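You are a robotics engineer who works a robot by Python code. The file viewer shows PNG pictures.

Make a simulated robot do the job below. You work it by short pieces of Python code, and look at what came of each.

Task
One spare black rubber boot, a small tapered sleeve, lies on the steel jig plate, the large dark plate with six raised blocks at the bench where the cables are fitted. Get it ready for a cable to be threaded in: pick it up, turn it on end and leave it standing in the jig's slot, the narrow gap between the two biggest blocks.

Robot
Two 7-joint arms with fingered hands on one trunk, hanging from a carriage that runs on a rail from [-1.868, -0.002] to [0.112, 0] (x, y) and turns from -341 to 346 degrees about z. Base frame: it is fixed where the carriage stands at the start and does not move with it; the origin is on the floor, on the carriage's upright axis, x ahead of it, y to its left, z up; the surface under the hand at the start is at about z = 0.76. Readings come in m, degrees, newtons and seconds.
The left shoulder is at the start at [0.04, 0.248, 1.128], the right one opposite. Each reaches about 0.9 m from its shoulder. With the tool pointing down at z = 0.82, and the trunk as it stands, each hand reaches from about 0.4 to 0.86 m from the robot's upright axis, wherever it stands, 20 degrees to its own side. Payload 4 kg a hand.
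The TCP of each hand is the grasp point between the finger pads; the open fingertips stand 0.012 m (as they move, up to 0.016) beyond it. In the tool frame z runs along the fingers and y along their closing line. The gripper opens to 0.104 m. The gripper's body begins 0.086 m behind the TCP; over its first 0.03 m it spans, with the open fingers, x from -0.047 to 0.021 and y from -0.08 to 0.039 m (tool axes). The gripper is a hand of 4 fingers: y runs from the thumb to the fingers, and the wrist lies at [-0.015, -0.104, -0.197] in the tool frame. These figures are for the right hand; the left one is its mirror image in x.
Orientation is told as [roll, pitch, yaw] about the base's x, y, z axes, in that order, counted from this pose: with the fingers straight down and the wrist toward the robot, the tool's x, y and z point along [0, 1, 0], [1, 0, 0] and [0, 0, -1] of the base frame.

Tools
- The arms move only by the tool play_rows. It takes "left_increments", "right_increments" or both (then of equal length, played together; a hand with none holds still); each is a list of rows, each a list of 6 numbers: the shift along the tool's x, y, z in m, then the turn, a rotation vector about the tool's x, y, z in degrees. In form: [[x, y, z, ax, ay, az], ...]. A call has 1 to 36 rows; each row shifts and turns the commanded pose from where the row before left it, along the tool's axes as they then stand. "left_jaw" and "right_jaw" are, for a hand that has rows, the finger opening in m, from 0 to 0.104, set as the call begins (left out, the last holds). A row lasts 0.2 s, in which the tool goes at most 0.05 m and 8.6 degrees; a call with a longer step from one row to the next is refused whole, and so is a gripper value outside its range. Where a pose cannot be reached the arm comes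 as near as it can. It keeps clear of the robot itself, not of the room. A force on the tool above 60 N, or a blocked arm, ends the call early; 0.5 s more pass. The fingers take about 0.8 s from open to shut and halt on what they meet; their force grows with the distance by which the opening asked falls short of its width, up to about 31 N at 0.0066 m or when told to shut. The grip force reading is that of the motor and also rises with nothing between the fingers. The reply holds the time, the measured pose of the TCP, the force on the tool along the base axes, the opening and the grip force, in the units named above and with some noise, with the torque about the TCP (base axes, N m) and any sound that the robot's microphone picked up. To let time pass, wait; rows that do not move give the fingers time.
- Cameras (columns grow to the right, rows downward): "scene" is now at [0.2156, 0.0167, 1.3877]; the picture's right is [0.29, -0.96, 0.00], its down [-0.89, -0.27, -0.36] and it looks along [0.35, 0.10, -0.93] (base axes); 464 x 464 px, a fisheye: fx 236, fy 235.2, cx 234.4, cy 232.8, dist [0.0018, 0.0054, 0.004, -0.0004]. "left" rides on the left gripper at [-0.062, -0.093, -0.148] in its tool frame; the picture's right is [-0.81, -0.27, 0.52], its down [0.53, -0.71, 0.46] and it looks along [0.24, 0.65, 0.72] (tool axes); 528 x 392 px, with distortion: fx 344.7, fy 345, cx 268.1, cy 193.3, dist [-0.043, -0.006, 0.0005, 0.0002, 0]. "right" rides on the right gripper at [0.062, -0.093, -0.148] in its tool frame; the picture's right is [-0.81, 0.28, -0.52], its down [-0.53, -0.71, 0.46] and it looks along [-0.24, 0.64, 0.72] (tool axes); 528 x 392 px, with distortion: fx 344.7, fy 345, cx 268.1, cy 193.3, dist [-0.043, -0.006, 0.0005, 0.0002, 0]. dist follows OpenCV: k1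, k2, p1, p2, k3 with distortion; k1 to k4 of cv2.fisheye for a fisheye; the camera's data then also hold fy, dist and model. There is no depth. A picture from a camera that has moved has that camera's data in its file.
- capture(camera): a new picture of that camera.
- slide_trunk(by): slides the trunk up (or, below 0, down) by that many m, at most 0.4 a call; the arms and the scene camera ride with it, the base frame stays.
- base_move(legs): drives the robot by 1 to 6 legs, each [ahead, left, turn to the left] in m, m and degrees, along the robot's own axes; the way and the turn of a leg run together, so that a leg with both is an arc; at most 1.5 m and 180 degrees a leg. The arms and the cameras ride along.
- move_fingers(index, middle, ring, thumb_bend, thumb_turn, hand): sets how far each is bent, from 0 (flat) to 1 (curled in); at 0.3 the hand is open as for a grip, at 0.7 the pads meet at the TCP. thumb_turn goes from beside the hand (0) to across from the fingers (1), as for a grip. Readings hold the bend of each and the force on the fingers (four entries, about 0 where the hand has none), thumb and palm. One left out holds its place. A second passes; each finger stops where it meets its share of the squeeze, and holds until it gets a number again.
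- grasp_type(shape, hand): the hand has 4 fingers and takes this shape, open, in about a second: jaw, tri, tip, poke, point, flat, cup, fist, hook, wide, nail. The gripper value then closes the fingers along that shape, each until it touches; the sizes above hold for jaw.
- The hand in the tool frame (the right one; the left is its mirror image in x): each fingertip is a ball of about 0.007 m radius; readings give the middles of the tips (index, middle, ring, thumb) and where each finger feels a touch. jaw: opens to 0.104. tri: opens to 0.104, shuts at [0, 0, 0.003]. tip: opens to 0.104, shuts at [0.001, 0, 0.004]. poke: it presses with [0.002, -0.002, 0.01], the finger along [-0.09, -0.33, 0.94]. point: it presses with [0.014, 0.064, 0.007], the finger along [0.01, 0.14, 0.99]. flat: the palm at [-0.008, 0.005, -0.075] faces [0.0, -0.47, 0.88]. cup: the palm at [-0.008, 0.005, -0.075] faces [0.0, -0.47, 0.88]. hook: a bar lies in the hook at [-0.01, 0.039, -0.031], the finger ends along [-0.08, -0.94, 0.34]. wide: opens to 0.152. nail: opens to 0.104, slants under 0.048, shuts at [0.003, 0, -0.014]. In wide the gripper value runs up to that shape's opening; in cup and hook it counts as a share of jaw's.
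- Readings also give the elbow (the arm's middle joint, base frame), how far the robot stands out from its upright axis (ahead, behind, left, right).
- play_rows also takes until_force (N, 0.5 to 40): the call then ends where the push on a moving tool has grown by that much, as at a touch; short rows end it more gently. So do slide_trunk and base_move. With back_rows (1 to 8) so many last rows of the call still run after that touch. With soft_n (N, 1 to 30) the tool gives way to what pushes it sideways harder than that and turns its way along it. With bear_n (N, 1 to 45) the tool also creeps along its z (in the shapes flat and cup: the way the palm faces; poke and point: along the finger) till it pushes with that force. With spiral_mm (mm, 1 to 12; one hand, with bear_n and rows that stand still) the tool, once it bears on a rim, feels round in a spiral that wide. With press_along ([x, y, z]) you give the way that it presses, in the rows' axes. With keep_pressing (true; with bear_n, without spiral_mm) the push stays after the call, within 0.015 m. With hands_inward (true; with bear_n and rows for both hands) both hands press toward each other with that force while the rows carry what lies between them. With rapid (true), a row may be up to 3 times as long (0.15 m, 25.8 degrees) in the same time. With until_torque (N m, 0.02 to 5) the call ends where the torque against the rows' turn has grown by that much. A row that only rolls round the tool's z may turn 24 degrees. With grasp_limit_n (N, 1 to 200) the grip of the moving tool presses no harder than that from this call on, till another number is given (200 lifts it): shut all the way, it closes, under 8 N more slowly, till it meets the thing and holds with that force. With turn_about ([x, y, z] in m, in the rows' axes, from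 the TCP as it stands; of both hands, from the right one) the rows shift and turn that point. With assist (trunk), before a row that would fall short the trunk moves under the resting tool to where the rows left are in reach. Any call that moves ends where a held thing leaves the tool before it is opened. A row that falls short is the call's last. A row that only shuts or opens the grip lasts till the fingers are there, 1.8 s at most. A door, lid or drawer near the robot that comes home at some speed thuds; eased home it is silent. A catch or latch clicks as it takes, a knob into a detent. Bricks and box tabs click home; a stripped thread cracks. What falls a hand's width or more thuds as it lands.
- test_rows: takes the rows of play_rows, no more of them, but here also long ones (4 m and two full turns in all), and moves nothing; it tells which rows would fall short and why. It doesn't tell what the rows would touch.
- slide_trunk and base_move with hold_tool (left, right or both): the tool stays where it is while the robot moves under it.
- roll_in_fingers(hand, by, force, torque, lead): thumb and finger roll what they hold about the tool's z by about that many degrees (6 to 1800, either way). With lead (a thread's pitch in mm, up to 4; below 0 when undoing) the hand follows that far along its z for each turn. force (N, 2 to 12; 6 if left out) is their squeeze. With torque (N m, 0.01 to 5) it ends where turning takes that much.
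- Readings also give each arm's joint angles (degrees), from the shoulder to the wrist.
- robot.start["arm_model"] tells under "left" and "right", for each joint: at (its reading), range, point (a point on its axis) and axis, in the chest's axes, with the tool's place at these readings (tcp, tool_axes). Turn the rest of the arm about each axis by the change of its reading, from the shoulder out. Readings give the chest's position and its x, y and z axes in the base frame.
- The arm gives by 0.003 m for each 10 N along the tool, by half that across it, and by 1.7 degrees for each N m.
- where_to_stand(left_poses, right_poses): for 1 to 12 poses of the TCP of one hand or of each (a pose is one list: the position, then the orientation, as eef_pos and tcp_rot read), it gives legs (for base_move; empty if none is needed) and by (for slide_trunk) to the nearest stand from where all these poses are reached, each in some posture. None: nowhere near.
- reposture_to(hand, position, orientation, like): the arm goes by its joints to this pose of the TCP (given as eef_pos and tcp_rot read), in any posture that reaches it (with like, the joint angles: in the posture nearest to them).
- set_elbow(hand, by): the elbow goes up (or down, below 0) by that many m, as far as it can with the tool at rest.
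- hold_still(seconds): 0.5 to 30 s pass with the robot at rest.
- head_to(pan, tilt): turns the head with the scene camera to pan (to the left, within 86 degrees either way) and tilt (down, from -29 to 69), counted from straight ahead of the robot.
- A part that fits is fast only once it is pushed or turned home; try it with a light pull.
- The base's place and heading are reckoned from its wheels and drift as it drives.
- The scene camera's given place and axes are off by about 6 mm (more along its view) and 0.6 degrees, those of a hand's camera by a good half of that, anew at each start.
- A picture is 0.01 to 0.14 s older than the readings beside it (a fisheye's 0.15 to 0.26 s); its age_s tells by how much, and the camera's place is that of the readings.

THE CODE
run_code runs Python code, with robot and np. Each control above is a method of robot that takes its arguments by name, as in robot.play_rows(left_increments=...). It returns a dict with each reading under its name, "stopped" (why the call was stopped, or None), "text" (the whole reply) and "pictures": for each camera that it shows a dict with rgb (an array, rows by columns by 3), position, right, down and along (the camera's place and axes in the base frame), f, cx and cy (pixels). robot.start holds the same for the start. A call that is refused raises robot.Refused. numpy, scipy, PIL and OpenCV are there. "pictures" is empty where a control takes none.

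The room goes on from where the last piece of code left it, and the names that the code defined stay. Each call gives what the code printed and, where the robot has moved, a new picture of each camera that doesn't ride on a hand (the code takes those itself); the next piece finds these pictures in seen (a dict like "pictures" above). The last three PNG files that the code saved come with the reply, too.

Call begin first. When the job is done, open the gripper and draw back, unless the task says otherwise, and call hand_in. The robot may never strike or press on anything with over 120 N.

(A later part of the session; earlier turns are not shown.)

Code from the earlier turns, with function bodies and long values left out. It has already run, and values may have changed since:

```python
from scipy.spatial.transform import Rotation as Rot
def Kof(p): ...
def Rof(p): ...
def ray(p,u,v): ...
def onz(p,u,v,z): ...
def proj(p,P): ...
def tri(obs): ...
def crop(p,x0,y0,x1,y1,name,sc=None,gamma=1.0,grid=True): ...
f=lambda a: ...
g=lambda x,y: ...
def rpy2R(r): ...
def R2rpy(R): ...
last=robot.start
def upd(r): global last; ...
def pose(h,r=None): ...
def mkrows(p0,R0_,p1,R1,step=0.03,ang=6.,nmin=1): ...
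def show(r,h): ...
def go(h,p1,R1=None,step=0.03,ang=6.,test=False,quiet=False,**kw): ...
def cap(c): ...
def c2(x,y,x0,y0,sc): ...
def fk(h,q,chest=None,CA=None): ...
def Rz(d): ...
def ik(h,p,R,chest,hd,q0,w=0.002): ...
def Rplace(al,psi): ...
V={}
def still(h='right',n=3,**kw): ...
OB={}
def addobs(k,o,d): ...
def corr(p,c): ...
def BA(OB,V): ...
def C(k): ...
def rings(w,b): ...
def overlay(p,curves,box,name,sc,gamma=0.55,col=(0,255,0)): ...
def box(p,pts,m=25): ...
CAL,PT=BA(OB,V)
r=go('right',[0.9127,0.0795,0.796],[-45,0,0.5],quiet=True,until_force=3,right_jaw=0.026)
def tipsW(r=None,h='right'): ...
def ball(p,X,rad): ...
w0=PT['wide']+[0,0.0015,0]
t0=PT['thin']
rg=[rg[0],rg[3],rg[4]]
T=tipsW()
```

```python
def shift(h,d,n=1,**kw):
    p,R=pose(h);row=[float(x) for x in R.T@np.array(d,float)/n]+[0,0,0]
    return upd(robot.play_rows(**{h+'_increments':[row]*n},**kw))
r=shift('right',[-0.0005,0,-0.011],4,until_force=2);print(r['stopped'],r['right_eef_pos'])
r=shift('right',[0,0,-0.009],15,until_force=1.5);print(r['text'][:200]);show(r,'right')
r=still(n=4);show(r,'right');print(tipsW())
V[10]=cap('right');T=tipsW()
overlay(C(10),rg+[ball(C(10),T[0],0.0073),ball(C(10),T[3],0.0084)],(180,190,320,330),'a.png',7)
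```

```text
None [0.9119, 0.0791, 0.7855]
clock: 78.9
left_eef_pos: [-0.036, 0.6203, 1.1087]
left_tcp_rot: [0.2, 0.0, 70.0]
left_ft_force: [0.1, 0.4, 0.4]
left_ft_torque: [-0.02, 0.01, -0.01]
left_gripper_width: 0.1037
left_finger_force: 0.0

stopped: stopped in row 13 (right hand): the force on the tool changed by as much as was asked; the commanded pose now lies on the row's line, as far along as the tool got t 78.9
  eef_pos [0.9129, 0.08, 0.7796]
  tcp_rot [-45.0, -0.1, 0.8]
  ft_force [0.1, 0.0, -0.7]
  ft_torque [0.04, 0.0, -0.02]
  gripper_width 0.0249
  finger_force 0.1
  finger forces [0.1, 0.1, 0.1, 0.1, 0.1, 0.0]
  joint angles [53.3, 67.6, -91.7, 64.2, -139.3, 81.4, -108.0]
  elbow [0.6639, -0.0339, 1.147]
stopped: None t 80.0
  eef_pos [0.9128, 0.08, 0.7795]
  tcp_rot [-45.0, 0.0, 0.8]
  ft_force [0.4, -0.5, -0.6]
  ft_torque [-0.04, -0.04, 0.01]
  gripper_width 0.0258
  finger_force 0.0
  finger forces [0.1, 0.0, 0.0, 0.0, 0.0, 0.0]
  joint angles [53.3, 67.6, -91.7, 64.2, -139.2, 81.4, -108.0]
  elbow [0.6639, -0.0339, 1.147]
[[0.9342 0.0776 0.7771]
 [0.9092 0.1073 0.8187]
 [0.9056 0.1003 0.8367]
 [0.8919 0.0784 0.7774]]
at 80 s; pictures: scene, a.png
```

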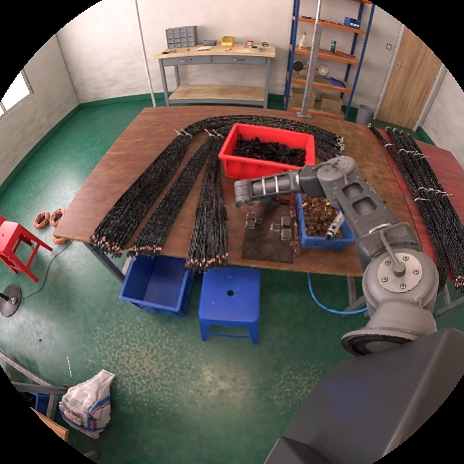

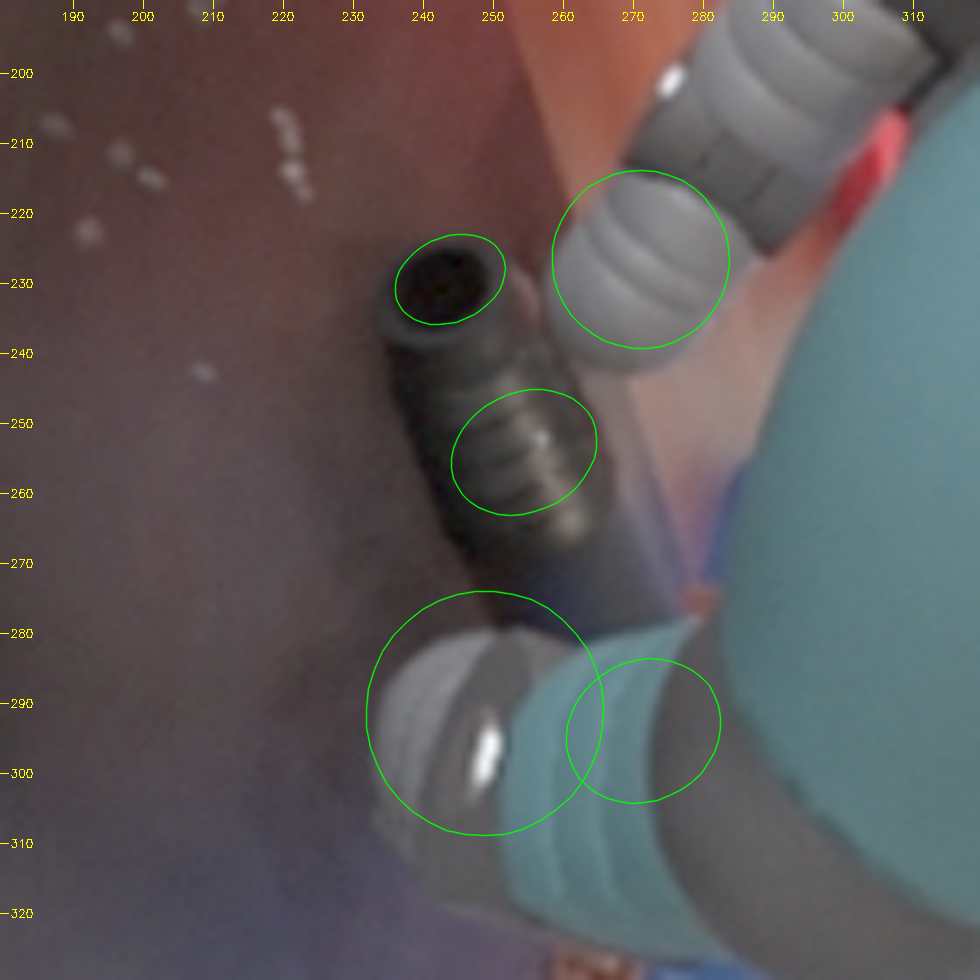

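```python
for i in range(3):
    r=shift('right',[0,0,-0.0006],1);r=still(n=4);print(r['right_eef_pos'],r['right_ft_force'],r['right_finger forces'])
    if r['right_ft_force'][2]>1.0 or max(r['right_finger forces'])>0.8: break
print(r['text'])
```

```text
[0.9128, 0.08, 0.7795] [0.4, -0.4, 0.0] [0.0, 0.0, 0.0, 0.0, 0.0, 0.1]
[0.9138, 0.0806, 0.7792] [-0.3, 0.8, 1.6] [1.2, 0.0, 0.0, 0.0, 0.8, 0.0]
clock: 82.7
left_eef_pos: [-0.036, 0.6203, 1.1087]
left_tcp_rot: [0.2, 0.0, 70.0]
left_ft_force: [0.2, -0.4, -0.4]
left_mean force: [-0.08, -0.11, -0.08]
left_ft_torque: [0.01, 0.02, 0.0]
left_gripper_width: 0.1037
left_finger_force: 0.0
left_shape: jaw
left_bend: [0.3, 0.3, 0.3, 0.3, 0.97]
left_finger forces: [0.1, 0.0, 0.0, 0.0, 0.0, 0.0]
left_fingertips: [[-0.0062, 0.0581, 0.0037], [0.0109, 0.0588, 0.0042], [0.0276, 0.0592, -0.0005], [0.0002, -0.0585, 0.0018]]
left_joint angles: [38.6, 55.5, -14.9, 116.0, 53.4, -94.9, 29.6]
left_elbow: [-0.3121, 0.3475, 1.1079]
right_eef_pos: [0.9138, 0.0806, 0.7792]
right_tcp_rot: [-45.0, 0.0, 0.8]
right_ft_force: [-0.3, 0.8, 1.6]
right_mean force: [0.14, 0.01, 1.84]
right_ft_torque: [0.01, 0.0, -0.01]
right_gripper_width: 0.0233
right_finger_force: 3.1
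right_shape: tip
right_bend: [0.66, 0.95, 0.97, 0.62, 1.0]
right_finger forces: [1.2, 0.0, 0.0, 0.0, 0.8, 0.0]
right_fingertips: [[0.0013, 0.0136, 0.0034], [-0.0089, -0.004, -0.0497], [-0.0246, -0.0069, -0.0582], [-0.0003, -0.0145, 0.0018]]
right_touch: [[0.0028, 0.0121, 0.009], -, -, [0.0021, -0.0121, 0.0066]]
right_joint angles: [53.2, 67.4, -91.7, 64.0, -139.2, 81.3, -108.0]
right_elbow: [0.6648, -0.033, 1.147]
right joints allow a turn about the tool's z of: [40.0, -50.0]
trunk travel left (down, up): [-0.359, 0.404]
robot x, y, heading: [0.1025, -0.0032, 69.5]
stands out: [0.61, 0.094, 0.594, 0.767]
chest position: [0.1049, -0.0004, 1.237]
chest axes: [[0.344, 0.939, 0.0], [-0.939, 0.344, -0.0001], [-0.0001, 0.0, 1.0]]
head pan, tilt: [-61.9, 55.1]
at 83 s; pictures: scene
```

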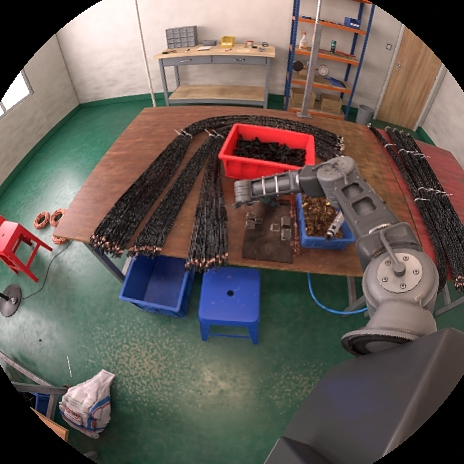

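```python
V[11]=cap('right');T=tipsW()
overlay(C(11),rg+[ball(C(11),T[0],0.0073),ball(C(11),T[3],0.0084)],(180,190,320,330),'a.png',7)
r=upd(robot.hold_still(seconds=0.6))
for k in r:
    if k.startswith('right'): print(k,r[k])
```

```text
right_eef_pos [0.9139, 0.0809, 0.7794]
right_tcp_rot [-45.0, -0.1, 0.8]
right_ft_force [-0.4, 0.7, 1.4]
right_mean force [-0.38, -0.25, 2.23]
right_ft_torque [-0.01, 0.04, 0.01]
right_gripper_width 0.0202
right_finger_force 1.3
right_shape tip
right_bend [0.63, 0.97, 0.98, 0.63, 1.0]
right_finger forces [0.9, 0.1, 0.0, 0.1, 1.0, 0.1]
right_fingertips [[0.0005, 0.0164, 0.0036], [-0.0078, -0.0043, -0.0526], [-0.0242, -0.0073, -0.061], [0.0001, -0.0166, 0.0028]]
right_touch [[0.0032, 0.0176, 0.0122], None, None, [0.0028, -0.0201, 0.0118]]
right_joint angles [53.3, 67.5, -91.7, 64.1, -139.3, 81.4, -108.0]
right_elbow [0.6648, -0.033, 1.147]
at 83 s; pictures: scene, a.png
```

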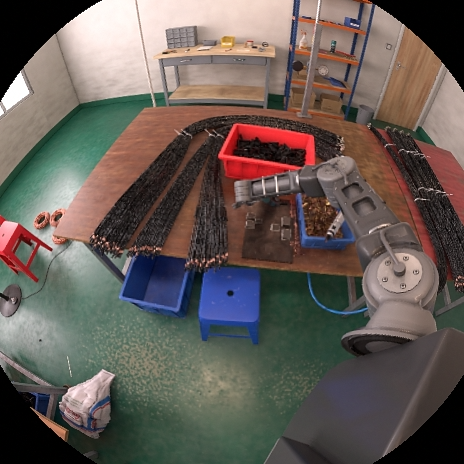

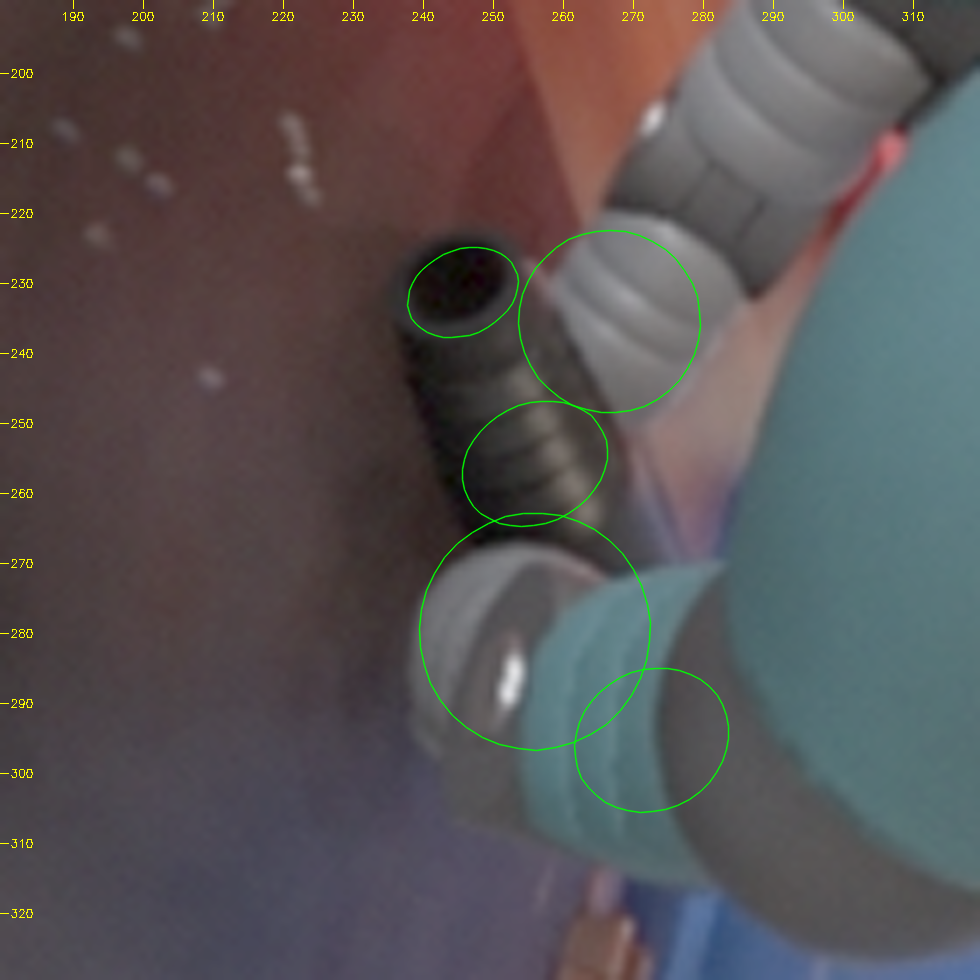

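```python
def fing(r):
    for k in ['eef_pos','tcp_rot','mean force','gripper_width','finger_force','bend','finger forces','fingertips','touch']:
        print(' ',k,r.get('right_'+k))
r=shift('right',[0,0,0.0007],1);r=still(n=3);fing(r)
r=still(n=8,right_jaw=0.0,grasp_limit_n=6);print(r['stopped']);fing(r)
r=still(n=3);fing(r)
V[12]=cap('right');T=tipsW()
overlay(C(12),rg+[ball(C(12),T[0],0.0073),ball(C(12),T[3],0.0084)],(180,190,320,330),'a.png',7)
```

```text
eef_pos [0.9141, 0.0807, 0.7796]
  tcp_rot [-44.9, 0.0, 0.8]
  mean force [0.16, -0.21, 0.74]
  gripper_width 0.0263
  finger_force 0.8
  bend [0.61, 0.94, 0.96, 0.6, 1.0]
  finger forces [0.1, 0.0, 0.0, 0.0, 0.6, 0.0]
  fingertips [[-0.0004, 0.0182, 0.0029], [-0.0089, -0.004, -0.0484], [-0.0249, -0.0068, -0.0566], [-0.0003, -0.0183, 0.0029]]
  touch [None, None, None, [0.0033, -0.0214, 0.0119]]
None
  eef_pos [0.9128, 0.0807, 0.7798]
  tcp_rot [-44.9, 0.0, 0.8]
  mean force [0.22, 0.22, 1.16]
  gripper_width 0.0106
  finger_force 3.3
  bend [0.65, 0.97, 0.98, 0.66, 1.0]
  finger forces [4.1, 0.0, 0.0, 0.0, 2.4, 0.0]
  fingertips [[0.0011, 0.0128, 0.0043], [-0.0084, -0.0036, -0.0524], [-0.0249, -0.0064, -0.0594], [0.0002, -0.0134, 0.0029]]
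  touch [[0.001, 0.01, 0.0084], None, None, [0.0004, -0.0058, 0.0026]]
  eef_pos [0.9129, 0.0807, 0.7799]
  tcp_rot [-44.9, -0.1, 0.8]
  mean force [-0.06, 0.47, 2.2]
  gripper_width 0.0095
  finger_force 4.5
  bend [0.65, 0.98, 0.99, 0.66, 1.0]
  finger forces [5.6, 0.1, 0.2, 0.1, 3.8, 0.0]
  fingertips [[0.0007, 0.0117, 0.004], [-0.0093, -0.0019, -0.0542], [-0.0246, -0.0048, -0.0618], [-0.0001, -0.0114, 0.0035]]
  touch [[0.0006, 0.0099, 0.0068], None, None, [0.0001, -0.0065, 0.0027]]
at 87 s; pictures: scene, a.png
```

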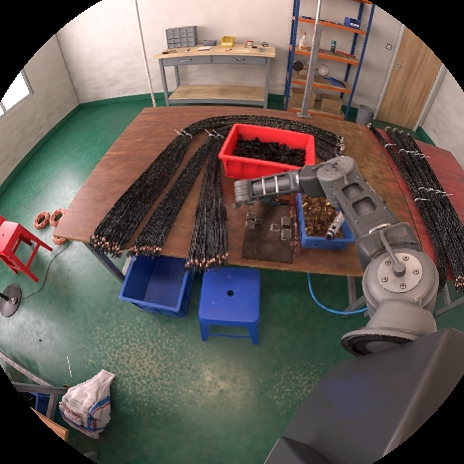

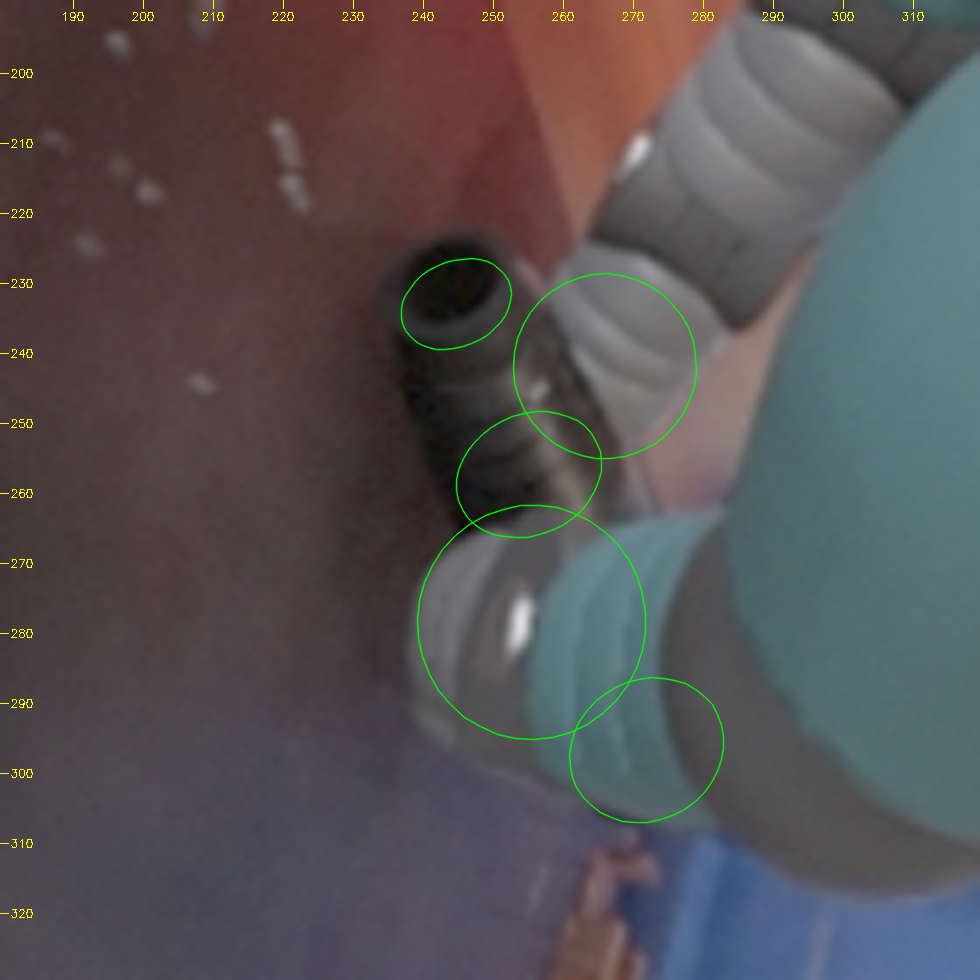

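```python
r=shift('right',[0,0,0.006],4);print(r['stopped']);r=still(n=3);fing(r)
V[13]=cap('right');crop(V[13],180,190,320,330,'a.png',sc=7,gamma=0.55)
r=shift('right',[0,0,0.04],8);print(r['stopped']);r=still(n=3);fing(r)
V[14]=cap('right');crop(V[14],180,190,320,330,'b.png',sc=7,gamma=0.55);crop(V[14],0,0,528,392,'c.png',sc=2)
```

```text
None
  eef_pos [0.914, 0.0799, 0.7848]
  tcp_rot [-44.9, 0.0, 0.8]
  mean force [0.23, 0.16, -0.46]
  gripper_width 0.0112
  finger_force 3.4
  bend [0.65, 0.98, 0.99, 0.66, 1.0]
  finger forces [2.3, 0.0, 0.0, 0.0, 2.5, 0.0]
  fingertips [[0.0009, 0.0129, 0.0041], [-0.0093, -0.0019, -0.0542], [-0.0248, -0.0052, -0.0617], [-0.0001, -0.0114, 0.0035]]
  touch [[0.0001, 0.0087, 0.0036], None, None, [0.0005, -0.0064, 0.0026]]
None
  eef_pos [0.9122, 0.0805, 0.8252]
  tcp_rot [-44.9, 0.0, 0.8]
  mean force [-0.07, -0.04, 0.0]
  gripper_width 0.0112
  finger_force 2.9
  bend [0.65, 0.98, 0.99, 0.66, 1.0]
  finger forces [2.5, 0.0, 0.0, 0.0, 2.5, 0.0]
  fingertips [[0.0009, 0.0129, 0.0041], [-0.0093, -0.0019, -0.0542], [-0.0248, -0.0052, -0.0617], [-0.0001, -0.0114, 0.0035]]
  touch [[0.0005, 0.0082, 0.0038], None, None, [0.0003, -0.0062, 0.0032]]
at 92 s; pictures: scene, a.png, b.png, c.png
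```

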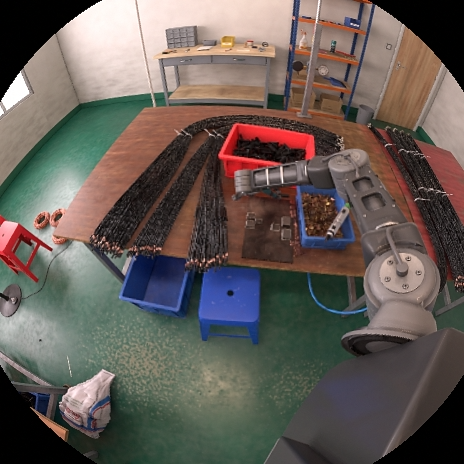

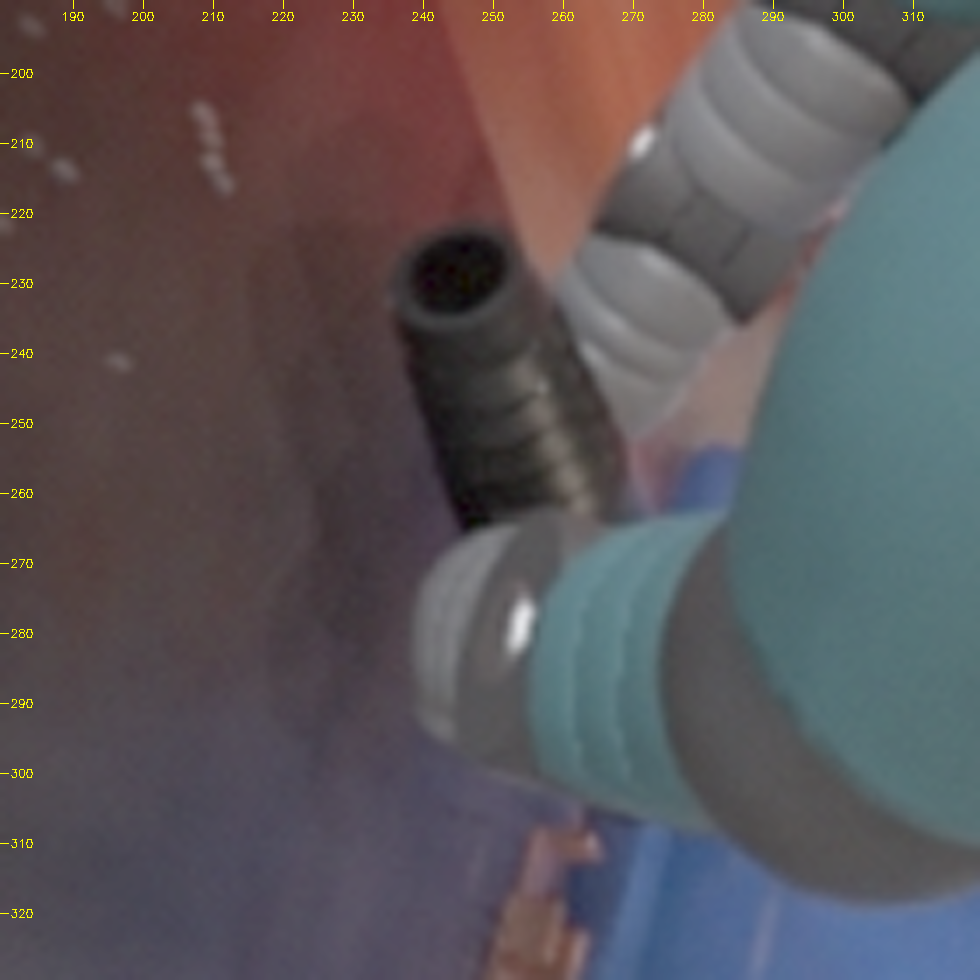

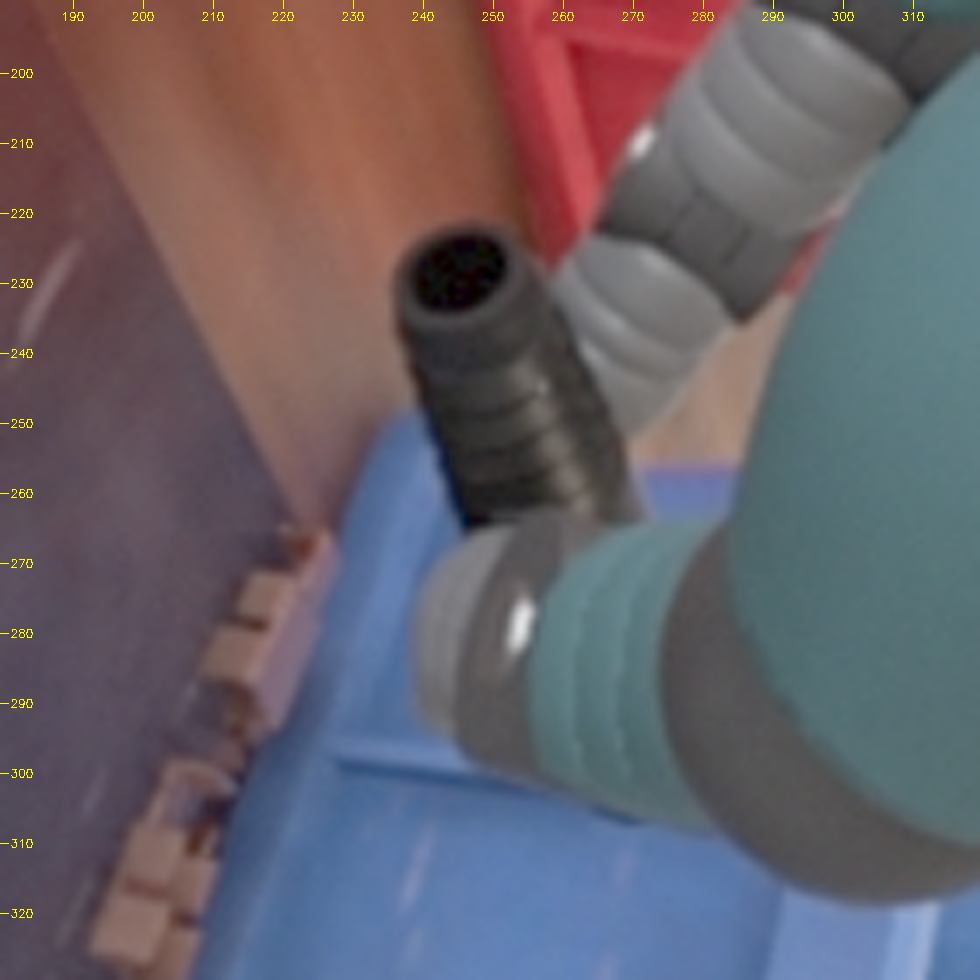

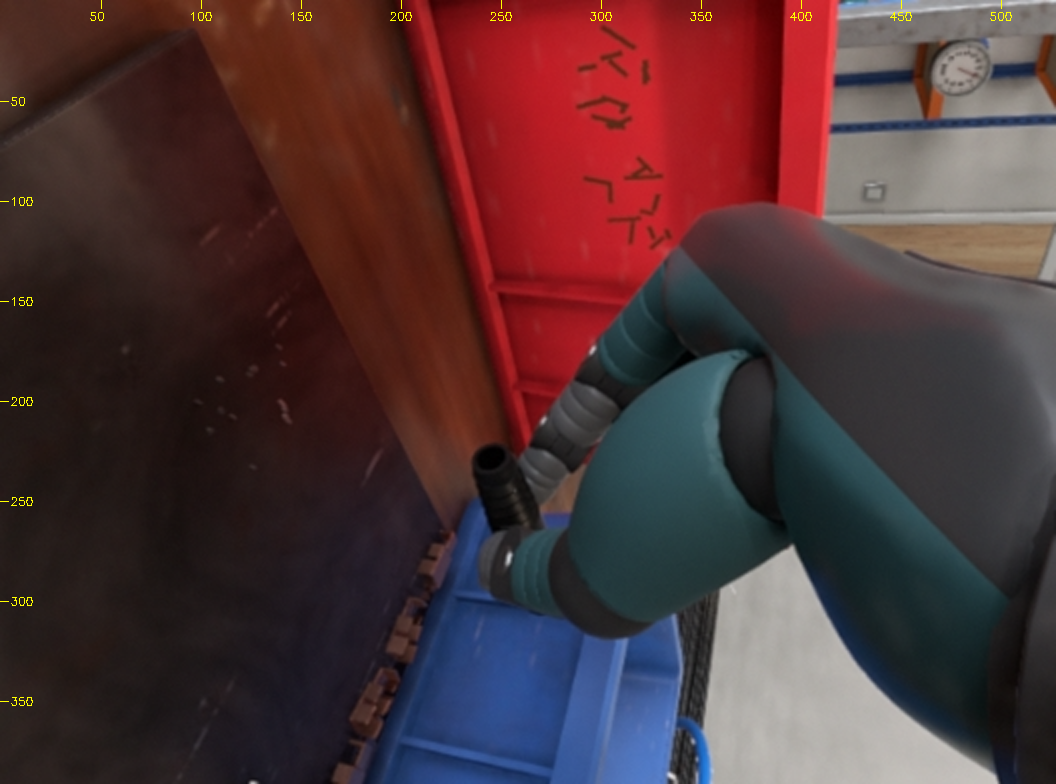

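```python
# camera in the tool frame (nominal + fitted mount error)
CT=corr(dict(position=np.array([0.062,-0.093,-0.148]),right=None,down=None,along=None,**{k:V[14][k] for k in ['f','fy','cx','cy','dist','model']})|dict(right=[-0.81,0.28,-0.52],down=[-0.53,-0.71,0.46],along=[-0.24,0.64,0.72]),np.zeros(6))
# better: average from readings
acc=[]
for i in range(8):
    r=upd(robot.hold_still(seconds=0.5));p=cap('right');P,R=pose('right')
    acc.append(np.r_[R.T@(np.array(p['position'])-P),(R.T@Rof(p)).T.ravel()])
acc=np.array(acc);print(acc.mean(0),acc.std(0))
m=acc.mean(0);CT.update(position=m[:3],right=m[3:6],down=m[6:9],along=m[9:12]);CT0=dict(CT);CT=corr(CT0,CAL)
Pg=np.array([0.9132,0.0806,0.7798]);Rg=rpy2R([-44.9,0,0.8])
tt=Rg.T@(np.array([0.9119,0.1032,0.7746])-Pg);wt=Rg.T@(np.array([0.913,0.0385,0.7760])-Pg)
print('pre-grasp top,bottom in tool',tt,wt,(tt-wt)/np.linalg.norm(tt-wt),proj(CT,tt))
V[15]=p;CT['rgb']=p['rgb']
PROF=[(0,0.0073),(0.003,0.0073),(0.02,0.0066),(0.043,0.0064),(0.0647,0.0047)]
T=np.array(last['right_fingertips'])
overlay(CT,rings(wt,tt-wt)[2:]+[ball(CT,T[0],0.0073)],(220,205,300,290),'a.png',11)
fing(last)
```

```text
[ 0.0625 -0.0926 -0.1464 -0.8104  0.2743 -0.5177 -0.5323 -0.714   0.4549
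 -0.2449  0.6442  0.7246] [0. 0. 0. 0. 0. 0. 0. 0. 0. 0. 0. 0.]
pre-grasp top,bottom in tool [ 0.0197 -0.001  -0.0123] [-0.0271 -0.0008  0.0324] [ 0.7234 -0.003  -0.6904] [[242.3628 230.5245]]
  eef_pos [0.9122, 0.0805, 0.8252]
  tcp_rot [-44.9, 0.0, 0.8]
  mean force [-0.22, -0.12, 0.28]
  gripper_width 0.0112
  finger_force 2.8
  bend [0.65, 0.98, 0.99, 0.66, 1.0]
  finger forces [2.5, 0.0, 0.0, 0.0, 2.6, 0.0]
  fingertips [[0.0009, 0.0129, 0.0041], [-0.0093, -0.0019, -0.0542], [-0.0248, -0.0052, -0.0617], [-0.0001, -0.0114, 0.0035]]
  touch [[-0.0001, 0.0082, 0.0038], None, None, [-0.0002, -0.0062, 0.0031]]
at 96 s; pictures: scene, a.png
```

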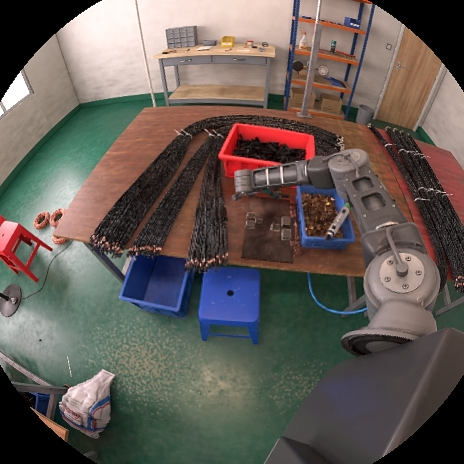

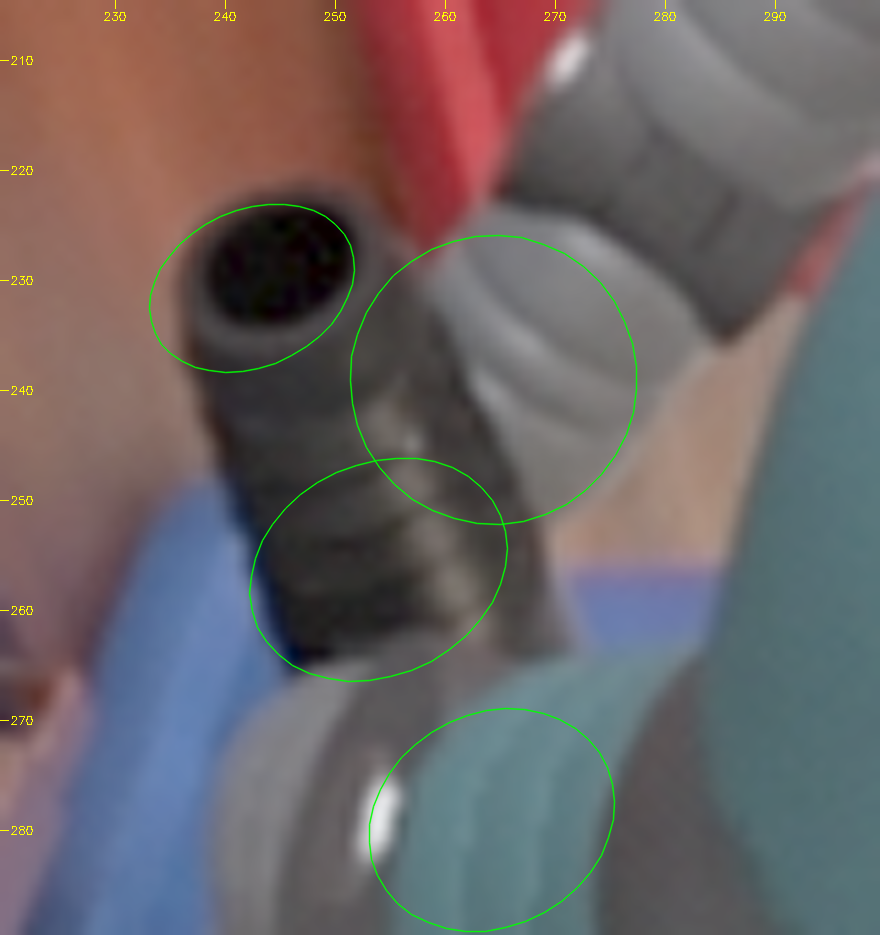

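```python
CT0['position']=np.array([0.0621,-0.0928,-0.148]);CT=corr(CT0,CAL);CT['rgb']=V[15]['rgb']
print(proj(CT,tt))
d=ray(CT,245.0,228.6);o=CT['position'];top=o+d*((tt-o)@d);print('top',top,top-tt)
pin=np.array([0.0008,0.0003,0.0042]);b1=(top-pin)/np.linalg.norm(top-pin);print('via pinch',b1,np.linalg.norm(top-pin))
overlay(CT,rings(wt,top-wt)[2:]+[ball(CT,T[0],0.0073)],(220,205,300,290),'a.png',11)
bt=(top-wt)/np.linalg.norm(top-wt);print(bt)
def Rup(psi,b):
    R=Rplace(45,psi);v=R@b;ax=np.cross(v,[0,0,1]);return Rot.from_rotvec(ax/np.linalg.norm(ax)*np.arcsin(np.linalg.norm(ax))).as_matrix()@R
p0,Ra=pose('right')
for psi in [-20,-33]:
    Rp=Rup(psi,bt);Pp=np.array([0.7868,0.044,0.769])-Rp@wt;print(psi,Pp,R2rpy(Rp))
    A=np.array([0.86,0.10,0.86]);B=Pp+[0.02,0.04,0.06]
    rows=mkrows(p0,Ra,A,Ra,0.1,20)+mkrows(A,Ra,B,Rp,0.1,20)+mkrows(B,Rp,Pp+[0,0,.06],Rp,0.1,20)+mkrows(Pp+[0,0,.06],Rp,Pp,Rp,0.1,20)
    print(robot.test_rows(right_increments=rows)['text'])
# blue bin rim, near side
for k,uv in [(4,(f(20),f(468))),(4,(f(560),f(370))),(3,(f(100),f(538))),(5,(f(175),f(380)))]: print(k,onz(C(k),*uv,0.838))
```

```text
[[240.32   231.1355]]
top [ 0.0184  0.0007 -0.0138] [-0.0013  0.0017 -0.0015]
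via pinch [ 0.699   0.0146 -0.715 ] 0.025202641874748678
[ 0.7017  0.0224 -0.7121]
-20 [0.7836 0.0453 0.8111] [  44.5802   -1.2852 -109.9953]
every row is in reach
right fingertips at the last pose, as now bent (base frame): [[0.783, 0.031, 0.809], [0.744, 0.063, 0.842], [0.729, 0.07, 0.836], [0.79, 0.055, 0.808]]
-33 [0.784  0.046  0.8111] [  44.5802   -1.2852 -122.9953]
every row is in reach
right fingertips at the last pose, as now bent (base frame): [[0.781, 0.032, 0.809], [0.749, 0.072, 0.842], [0.737, 0.083, 0.836], [0.793, 0.054, 0.808]]
4 [0.9837 0.0005 0.838 ]
4 [ 0.7774 -0.0119  0.838 ]
3 [0.9837 0.0026 0.838 ]
5 [0.9842 0.0015 0.838 ]
at 96 s; pictures: scene, a.png
```

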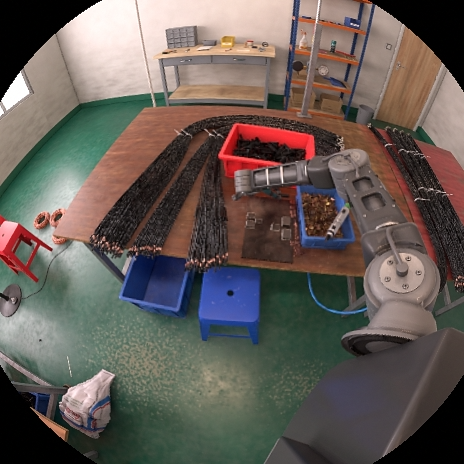

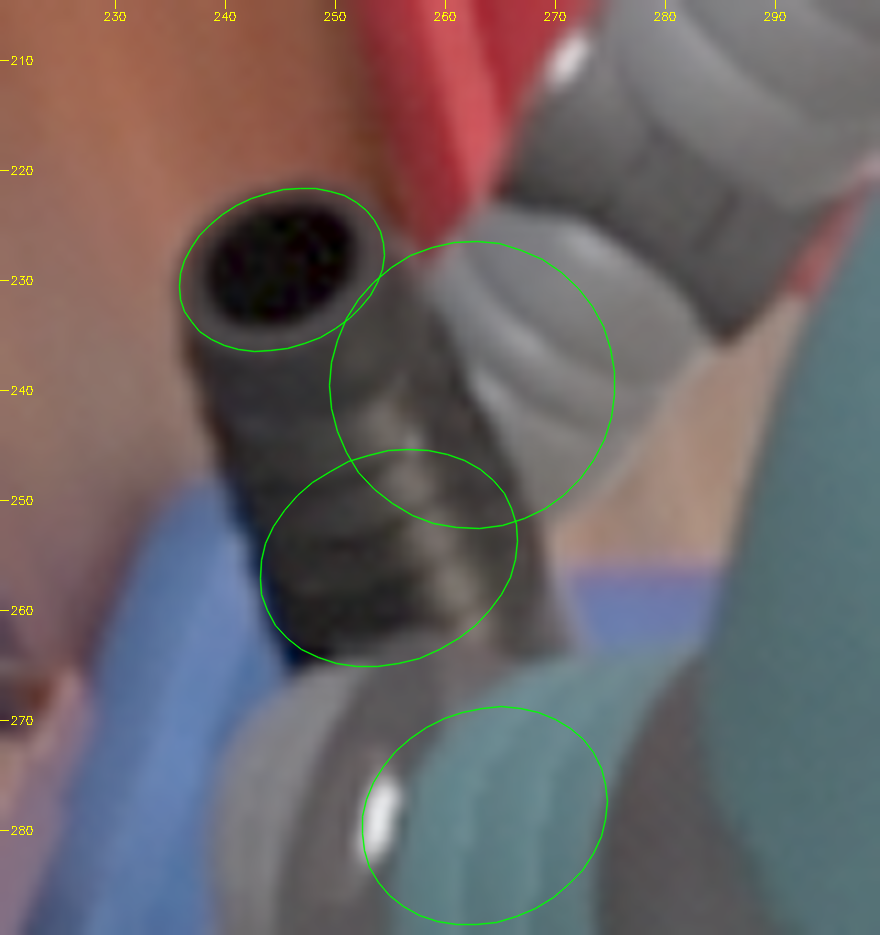

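```python
Rp=Rup(-33,bt);SL=np.array([0.7868,0.044,0.769]);Pp=SL-Rp@wt
r=go('right',[0.86,0.10,0.865],step=0.012,quiet=True);print(r['stopped'])
r=go('right',Pp+[0.02,0.04,0.07],Rp,step=0.012,ang=4,quiet=True);print(r['stopped'])
r=go('right',Pp+[0,0,0.075],Rp,step=0.01,quiet=True);r=still();show(r,'right');fing(r)
V[16]=cap('right')
def slotlines(z=0.78):
    return [np.array([[0.796,0.059,z],[0.796,0.027,z]]),np.array([[0.7775,0.0567,z],[0.7775,0.026,z]])]
overlay(C(16),slotlines(),(200,200,392,392),'a.png',5,gamma=0.6);crop(V[16],0,0,528,392,'b.png',sc=2)
```

```text
None
None
stopped: None t 106.8
  eef_pos [0.7848, 0.0469, 0.886]
  tcp_rot [44.3, -1.3, -123.1]
  ft_force [-0.4, -0.4, -1.2]
  ft_torque [0.03, 0.03, 0.04]
  gripper_width 0.0112
  finger_force 3.3
  finger forces [2.3, 0.1, 0.0, 0.0, 2.5, 0.1]
  joint angles [70.0, 79.1, -102.5, 94.1, -107.7, 113.6, 46.3]
  elbow [0.6763, -0.0789, 1.2028]
  eef_pos [0.7848, 0.0469, 0.886]
  tcp_rot [44.3, -1.3, -123.1]
  mean force [-0.04, -0.09, 0.26]
  gripper_width 0.0112
  finger_force 3.3
  bend [0.65, 0.98, 0.99, 0.66, 1.0]
  finger forces [2.3, 0.1, 0.0, 0.0, 2.5, 0.1]
  fingertips [[0.0009, 0.0129, 0.0041], [-0.0093, -0.0019, -0.0542], [-0.0248, -0.0052, -0.0617], [-0.0001, -0.0114, 0.0035]]
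  touch [[-0.0007, 0.0081, 0.0042], None, None, [-0.0004, -0.0058, 0.0024]]
at 107 s; pictures: scene, a.png, b.png
```

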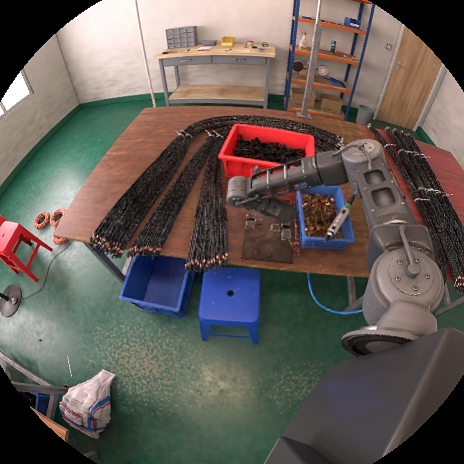

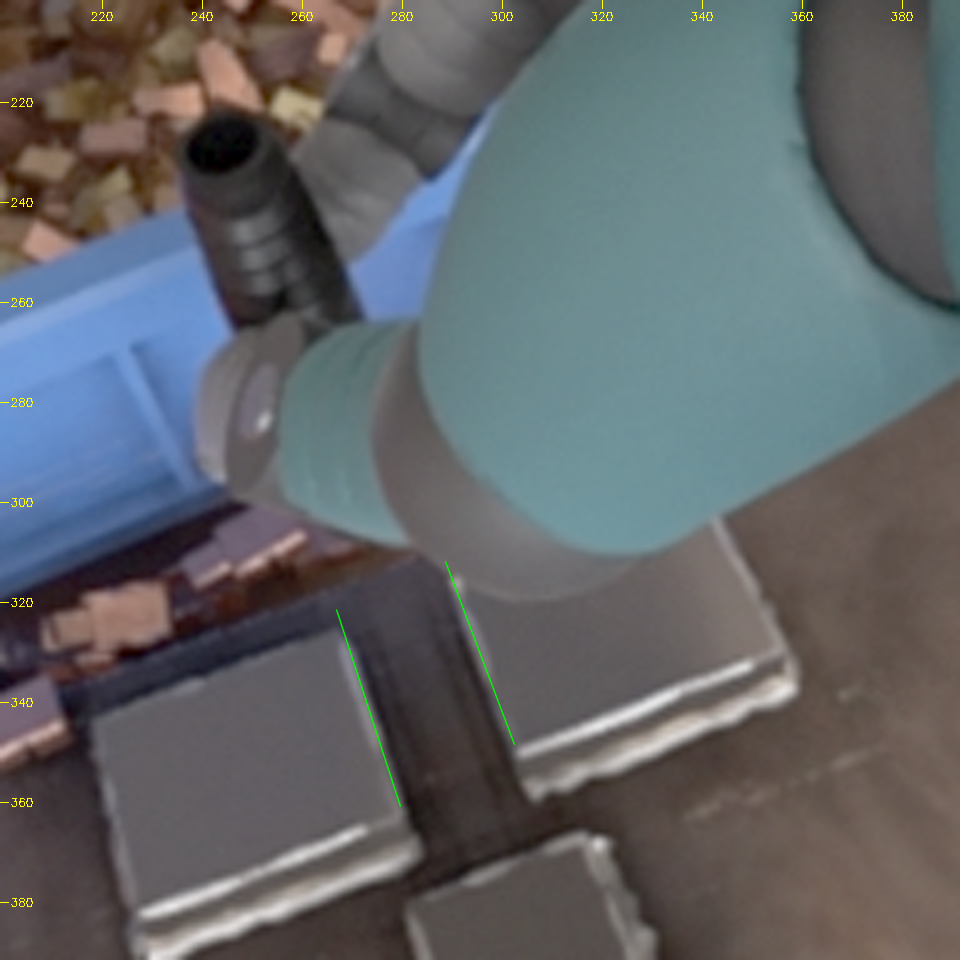

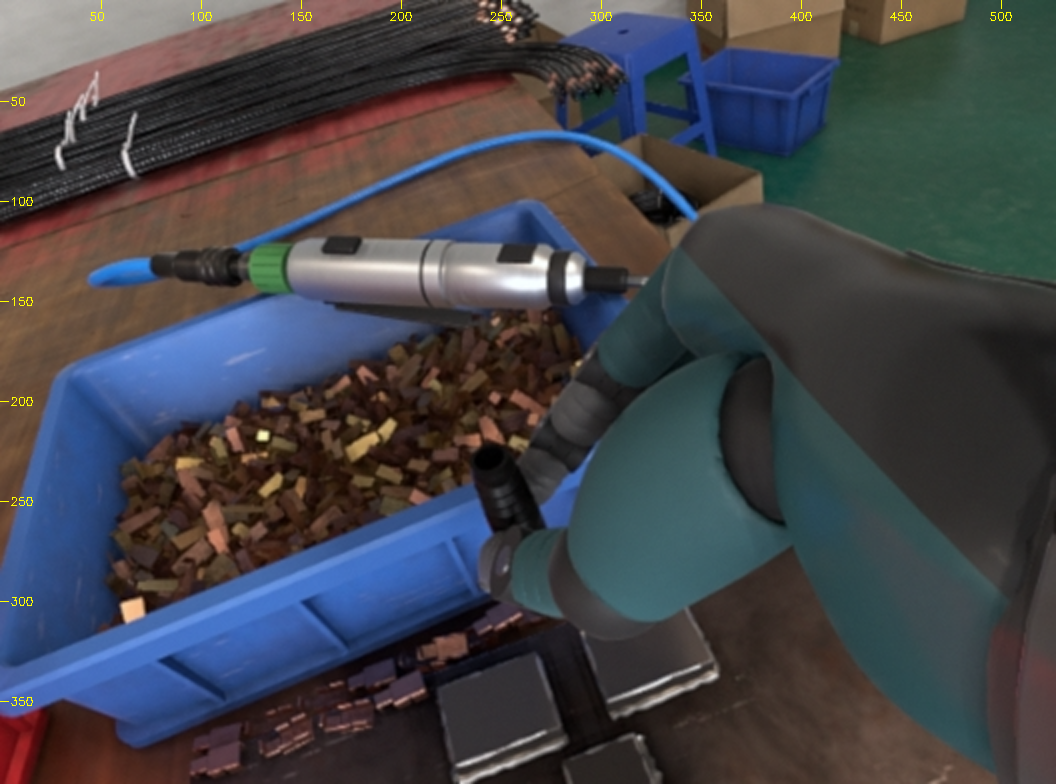

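```python
def avgcap(n=4):
    ps=[cap('right') for i in range(n)];p=dict(ps[0]);p['rgb']=np.mean([q['rgb'] for q in ps],0).astype(np.uint8);return p
r=go('right',Pp+[0,0,0.04],Rp,step=0.006,quiet=True,until_force=3);print(r['stopped']);r=still();show(r,'right')
V[17]=avgcap()
def axisline(p,xy,z0,z1): return np.array([[xy[0],xy[1],z] for z in np.linspace(z0,z1,10)])
P,R=pose('right');print('bottom',P+R@wt,'top',P+R@top,'cam',C(17)['position'])
overlay(C(17),slotlines()+[axisline(0,SL,0.769,0.89)],(190,200,382,392),'a.png',5,gamma=0.6)
crop(V[17],225,210,285,275,'b.png',sc=15,gamma=0.6)
```

```text
None
stopped: None t 110.1
  eef_pos [0.7829, 0.0437, 0.8516]
  tcp_rot [44.8, -0.9, -123.2]
  ft_force [0.3, 0.5, -0.3]
  ft_torque [0.03, -0.01, 0.01]
  gripper_width 0.0112
  finger_force 3.0
  finger forces [2.4, 0.0, 0.0, 0.1, 2.5, 0.0]
  joint angles [66.5, 76.1, -103.5, 90.7, -107.8, 109.2, 47.7]
  elbow [0.6733, -0.0634, 1.1863]
bottom [0.786  0.0418 0.8095] top [0.7855 0.0416 0.8744] cam [0.7828 0.1576 0.9983]
at 110 s; pictures: scene, a.png, b.png
```

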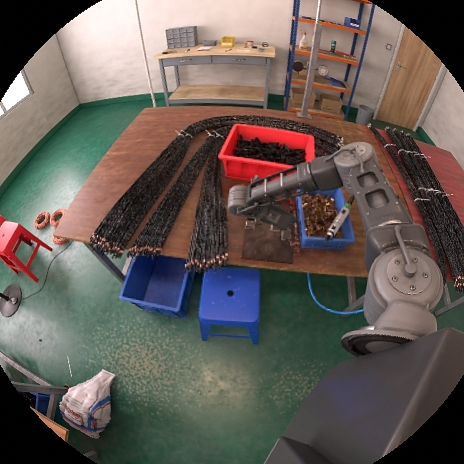

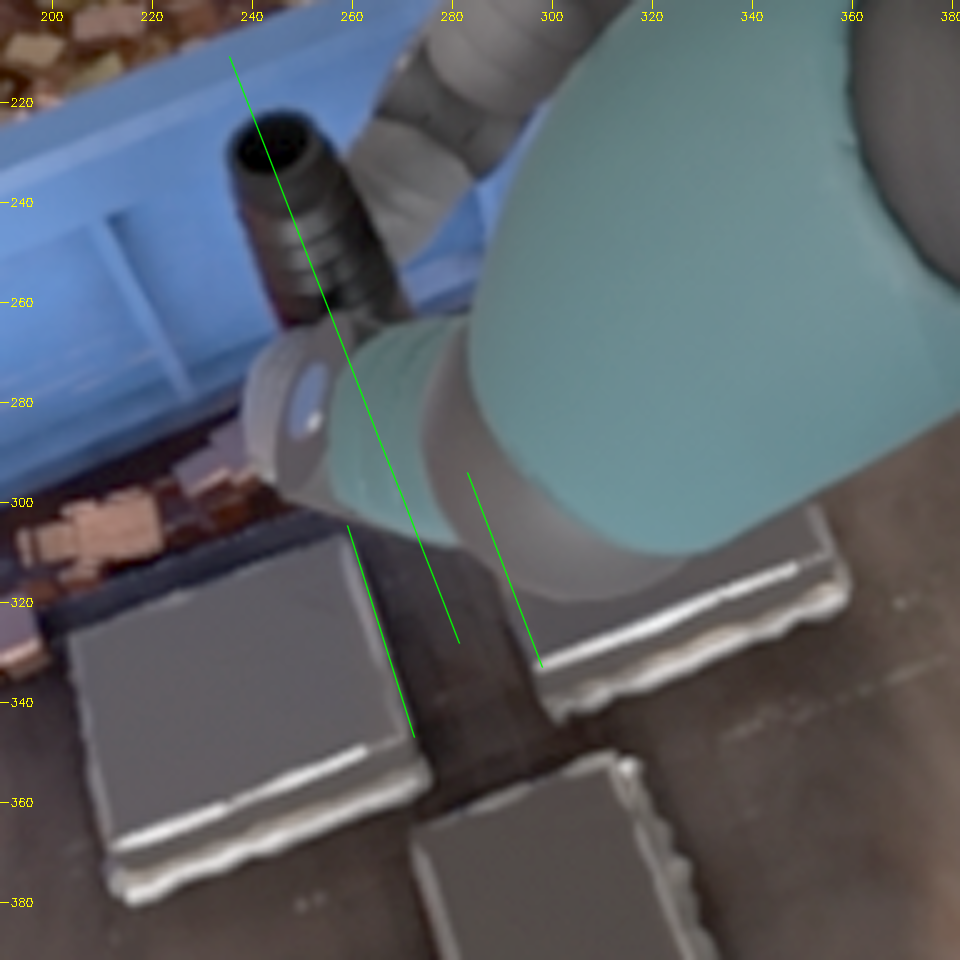

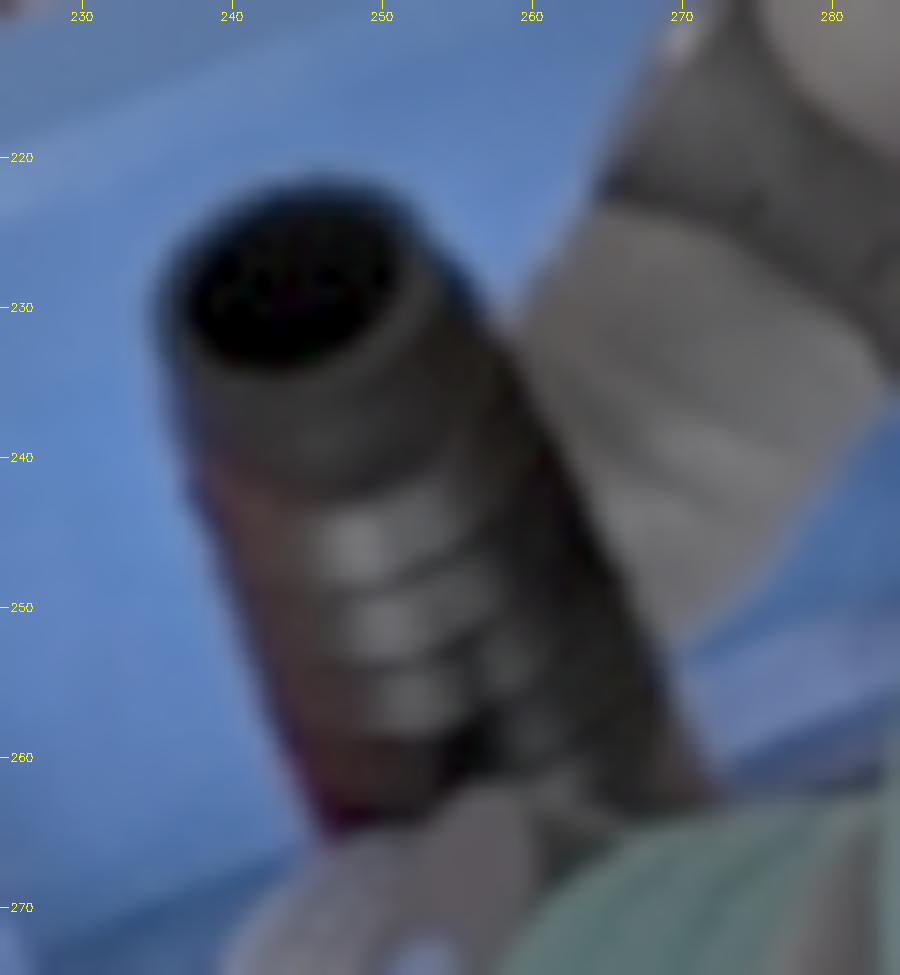

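```python
from scipy.ndimage import map_coordinates, gaussian_filter1d
def prof(p,c,n,dv,rng,avg=1.5):
    g=p['rgb'].astype(float)@[0.3,0.55,0.15];s=np.arange(rng[0],rng[1],0.1)
    out=0
    for a in np.linspace(-avg,avg,5):
        pts=c+a*dv+np.outer(s,n);out=out+map_coordinates(g,[pts[:,1],pts[:,0]],order=3)
    return s,out/5
def edge(p,c,n,dv,rng,sign,avg=1.5):
    s,v=prof(p,c,n,dv,rng,avg);d=gaussian_filter1d(v,4,order=1,mode='nearest')*sign;i=np.argmax(d);return s[i],d[i]*10
dv=np.array([0.372,0.928]);nv=np.array([0.928,-0.372]);c0=np.array([244.2,228.7])
mids=[]
for t in np.arange(0,37,3):
    c=c0+t*dv
    a,ga=edge(V[17],c,nv,dv,(-16,-6),-1);b,gb=edge(V[17],c,nv,dv,(6,16),1)
    print(t,round(a,1),round(b,1),'mid',round((a+b)/2,2),'w',round(b-a,1),round(ga),round(gb));mids.append((t,(a+b)/2,b-a))
crop(V[17],245,295,325,365,'a.png',sc=12,gamma=0.6)
crop(V[16],255,305,335,375,'b.png',sc=12,gamma=0.6)
```

```text
0 -10.1 9.9 mid -0.1 w 20.0 31 30
3 -10.5 11.1 mid 0.3 w 21.6 27 34
6 -11.3 11.4 mid 0.05 w 22.7 28 31
9 -11.8 11.8 mid -0.0 w 23.6 31 17
12 -11.9 12.1 mid 0.1 w 24.0 34 16
15 -11.9 12.5 mid 0.3 w 24.4 30 16
18 -12.1 12.8 mid 0.35 w 24.9 30 21
21 -12.3 13.0 mid 0.35 w 25.3 29 27
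24 -12.4 13.2 mid 0.4 w 25.6 30 27
27 -12.6 13.3 mid 0.35 w 25.9 33 24
30 -12.4 13.6 mid 0.6 w 26.0 29 22
33 -12.3 13.6 mid 0.65 w 25.9 27 25
36 -12.1 13.4 mid 0.65 w 25.5 11 24
at 110 s; pictures: a.png, b.png
```

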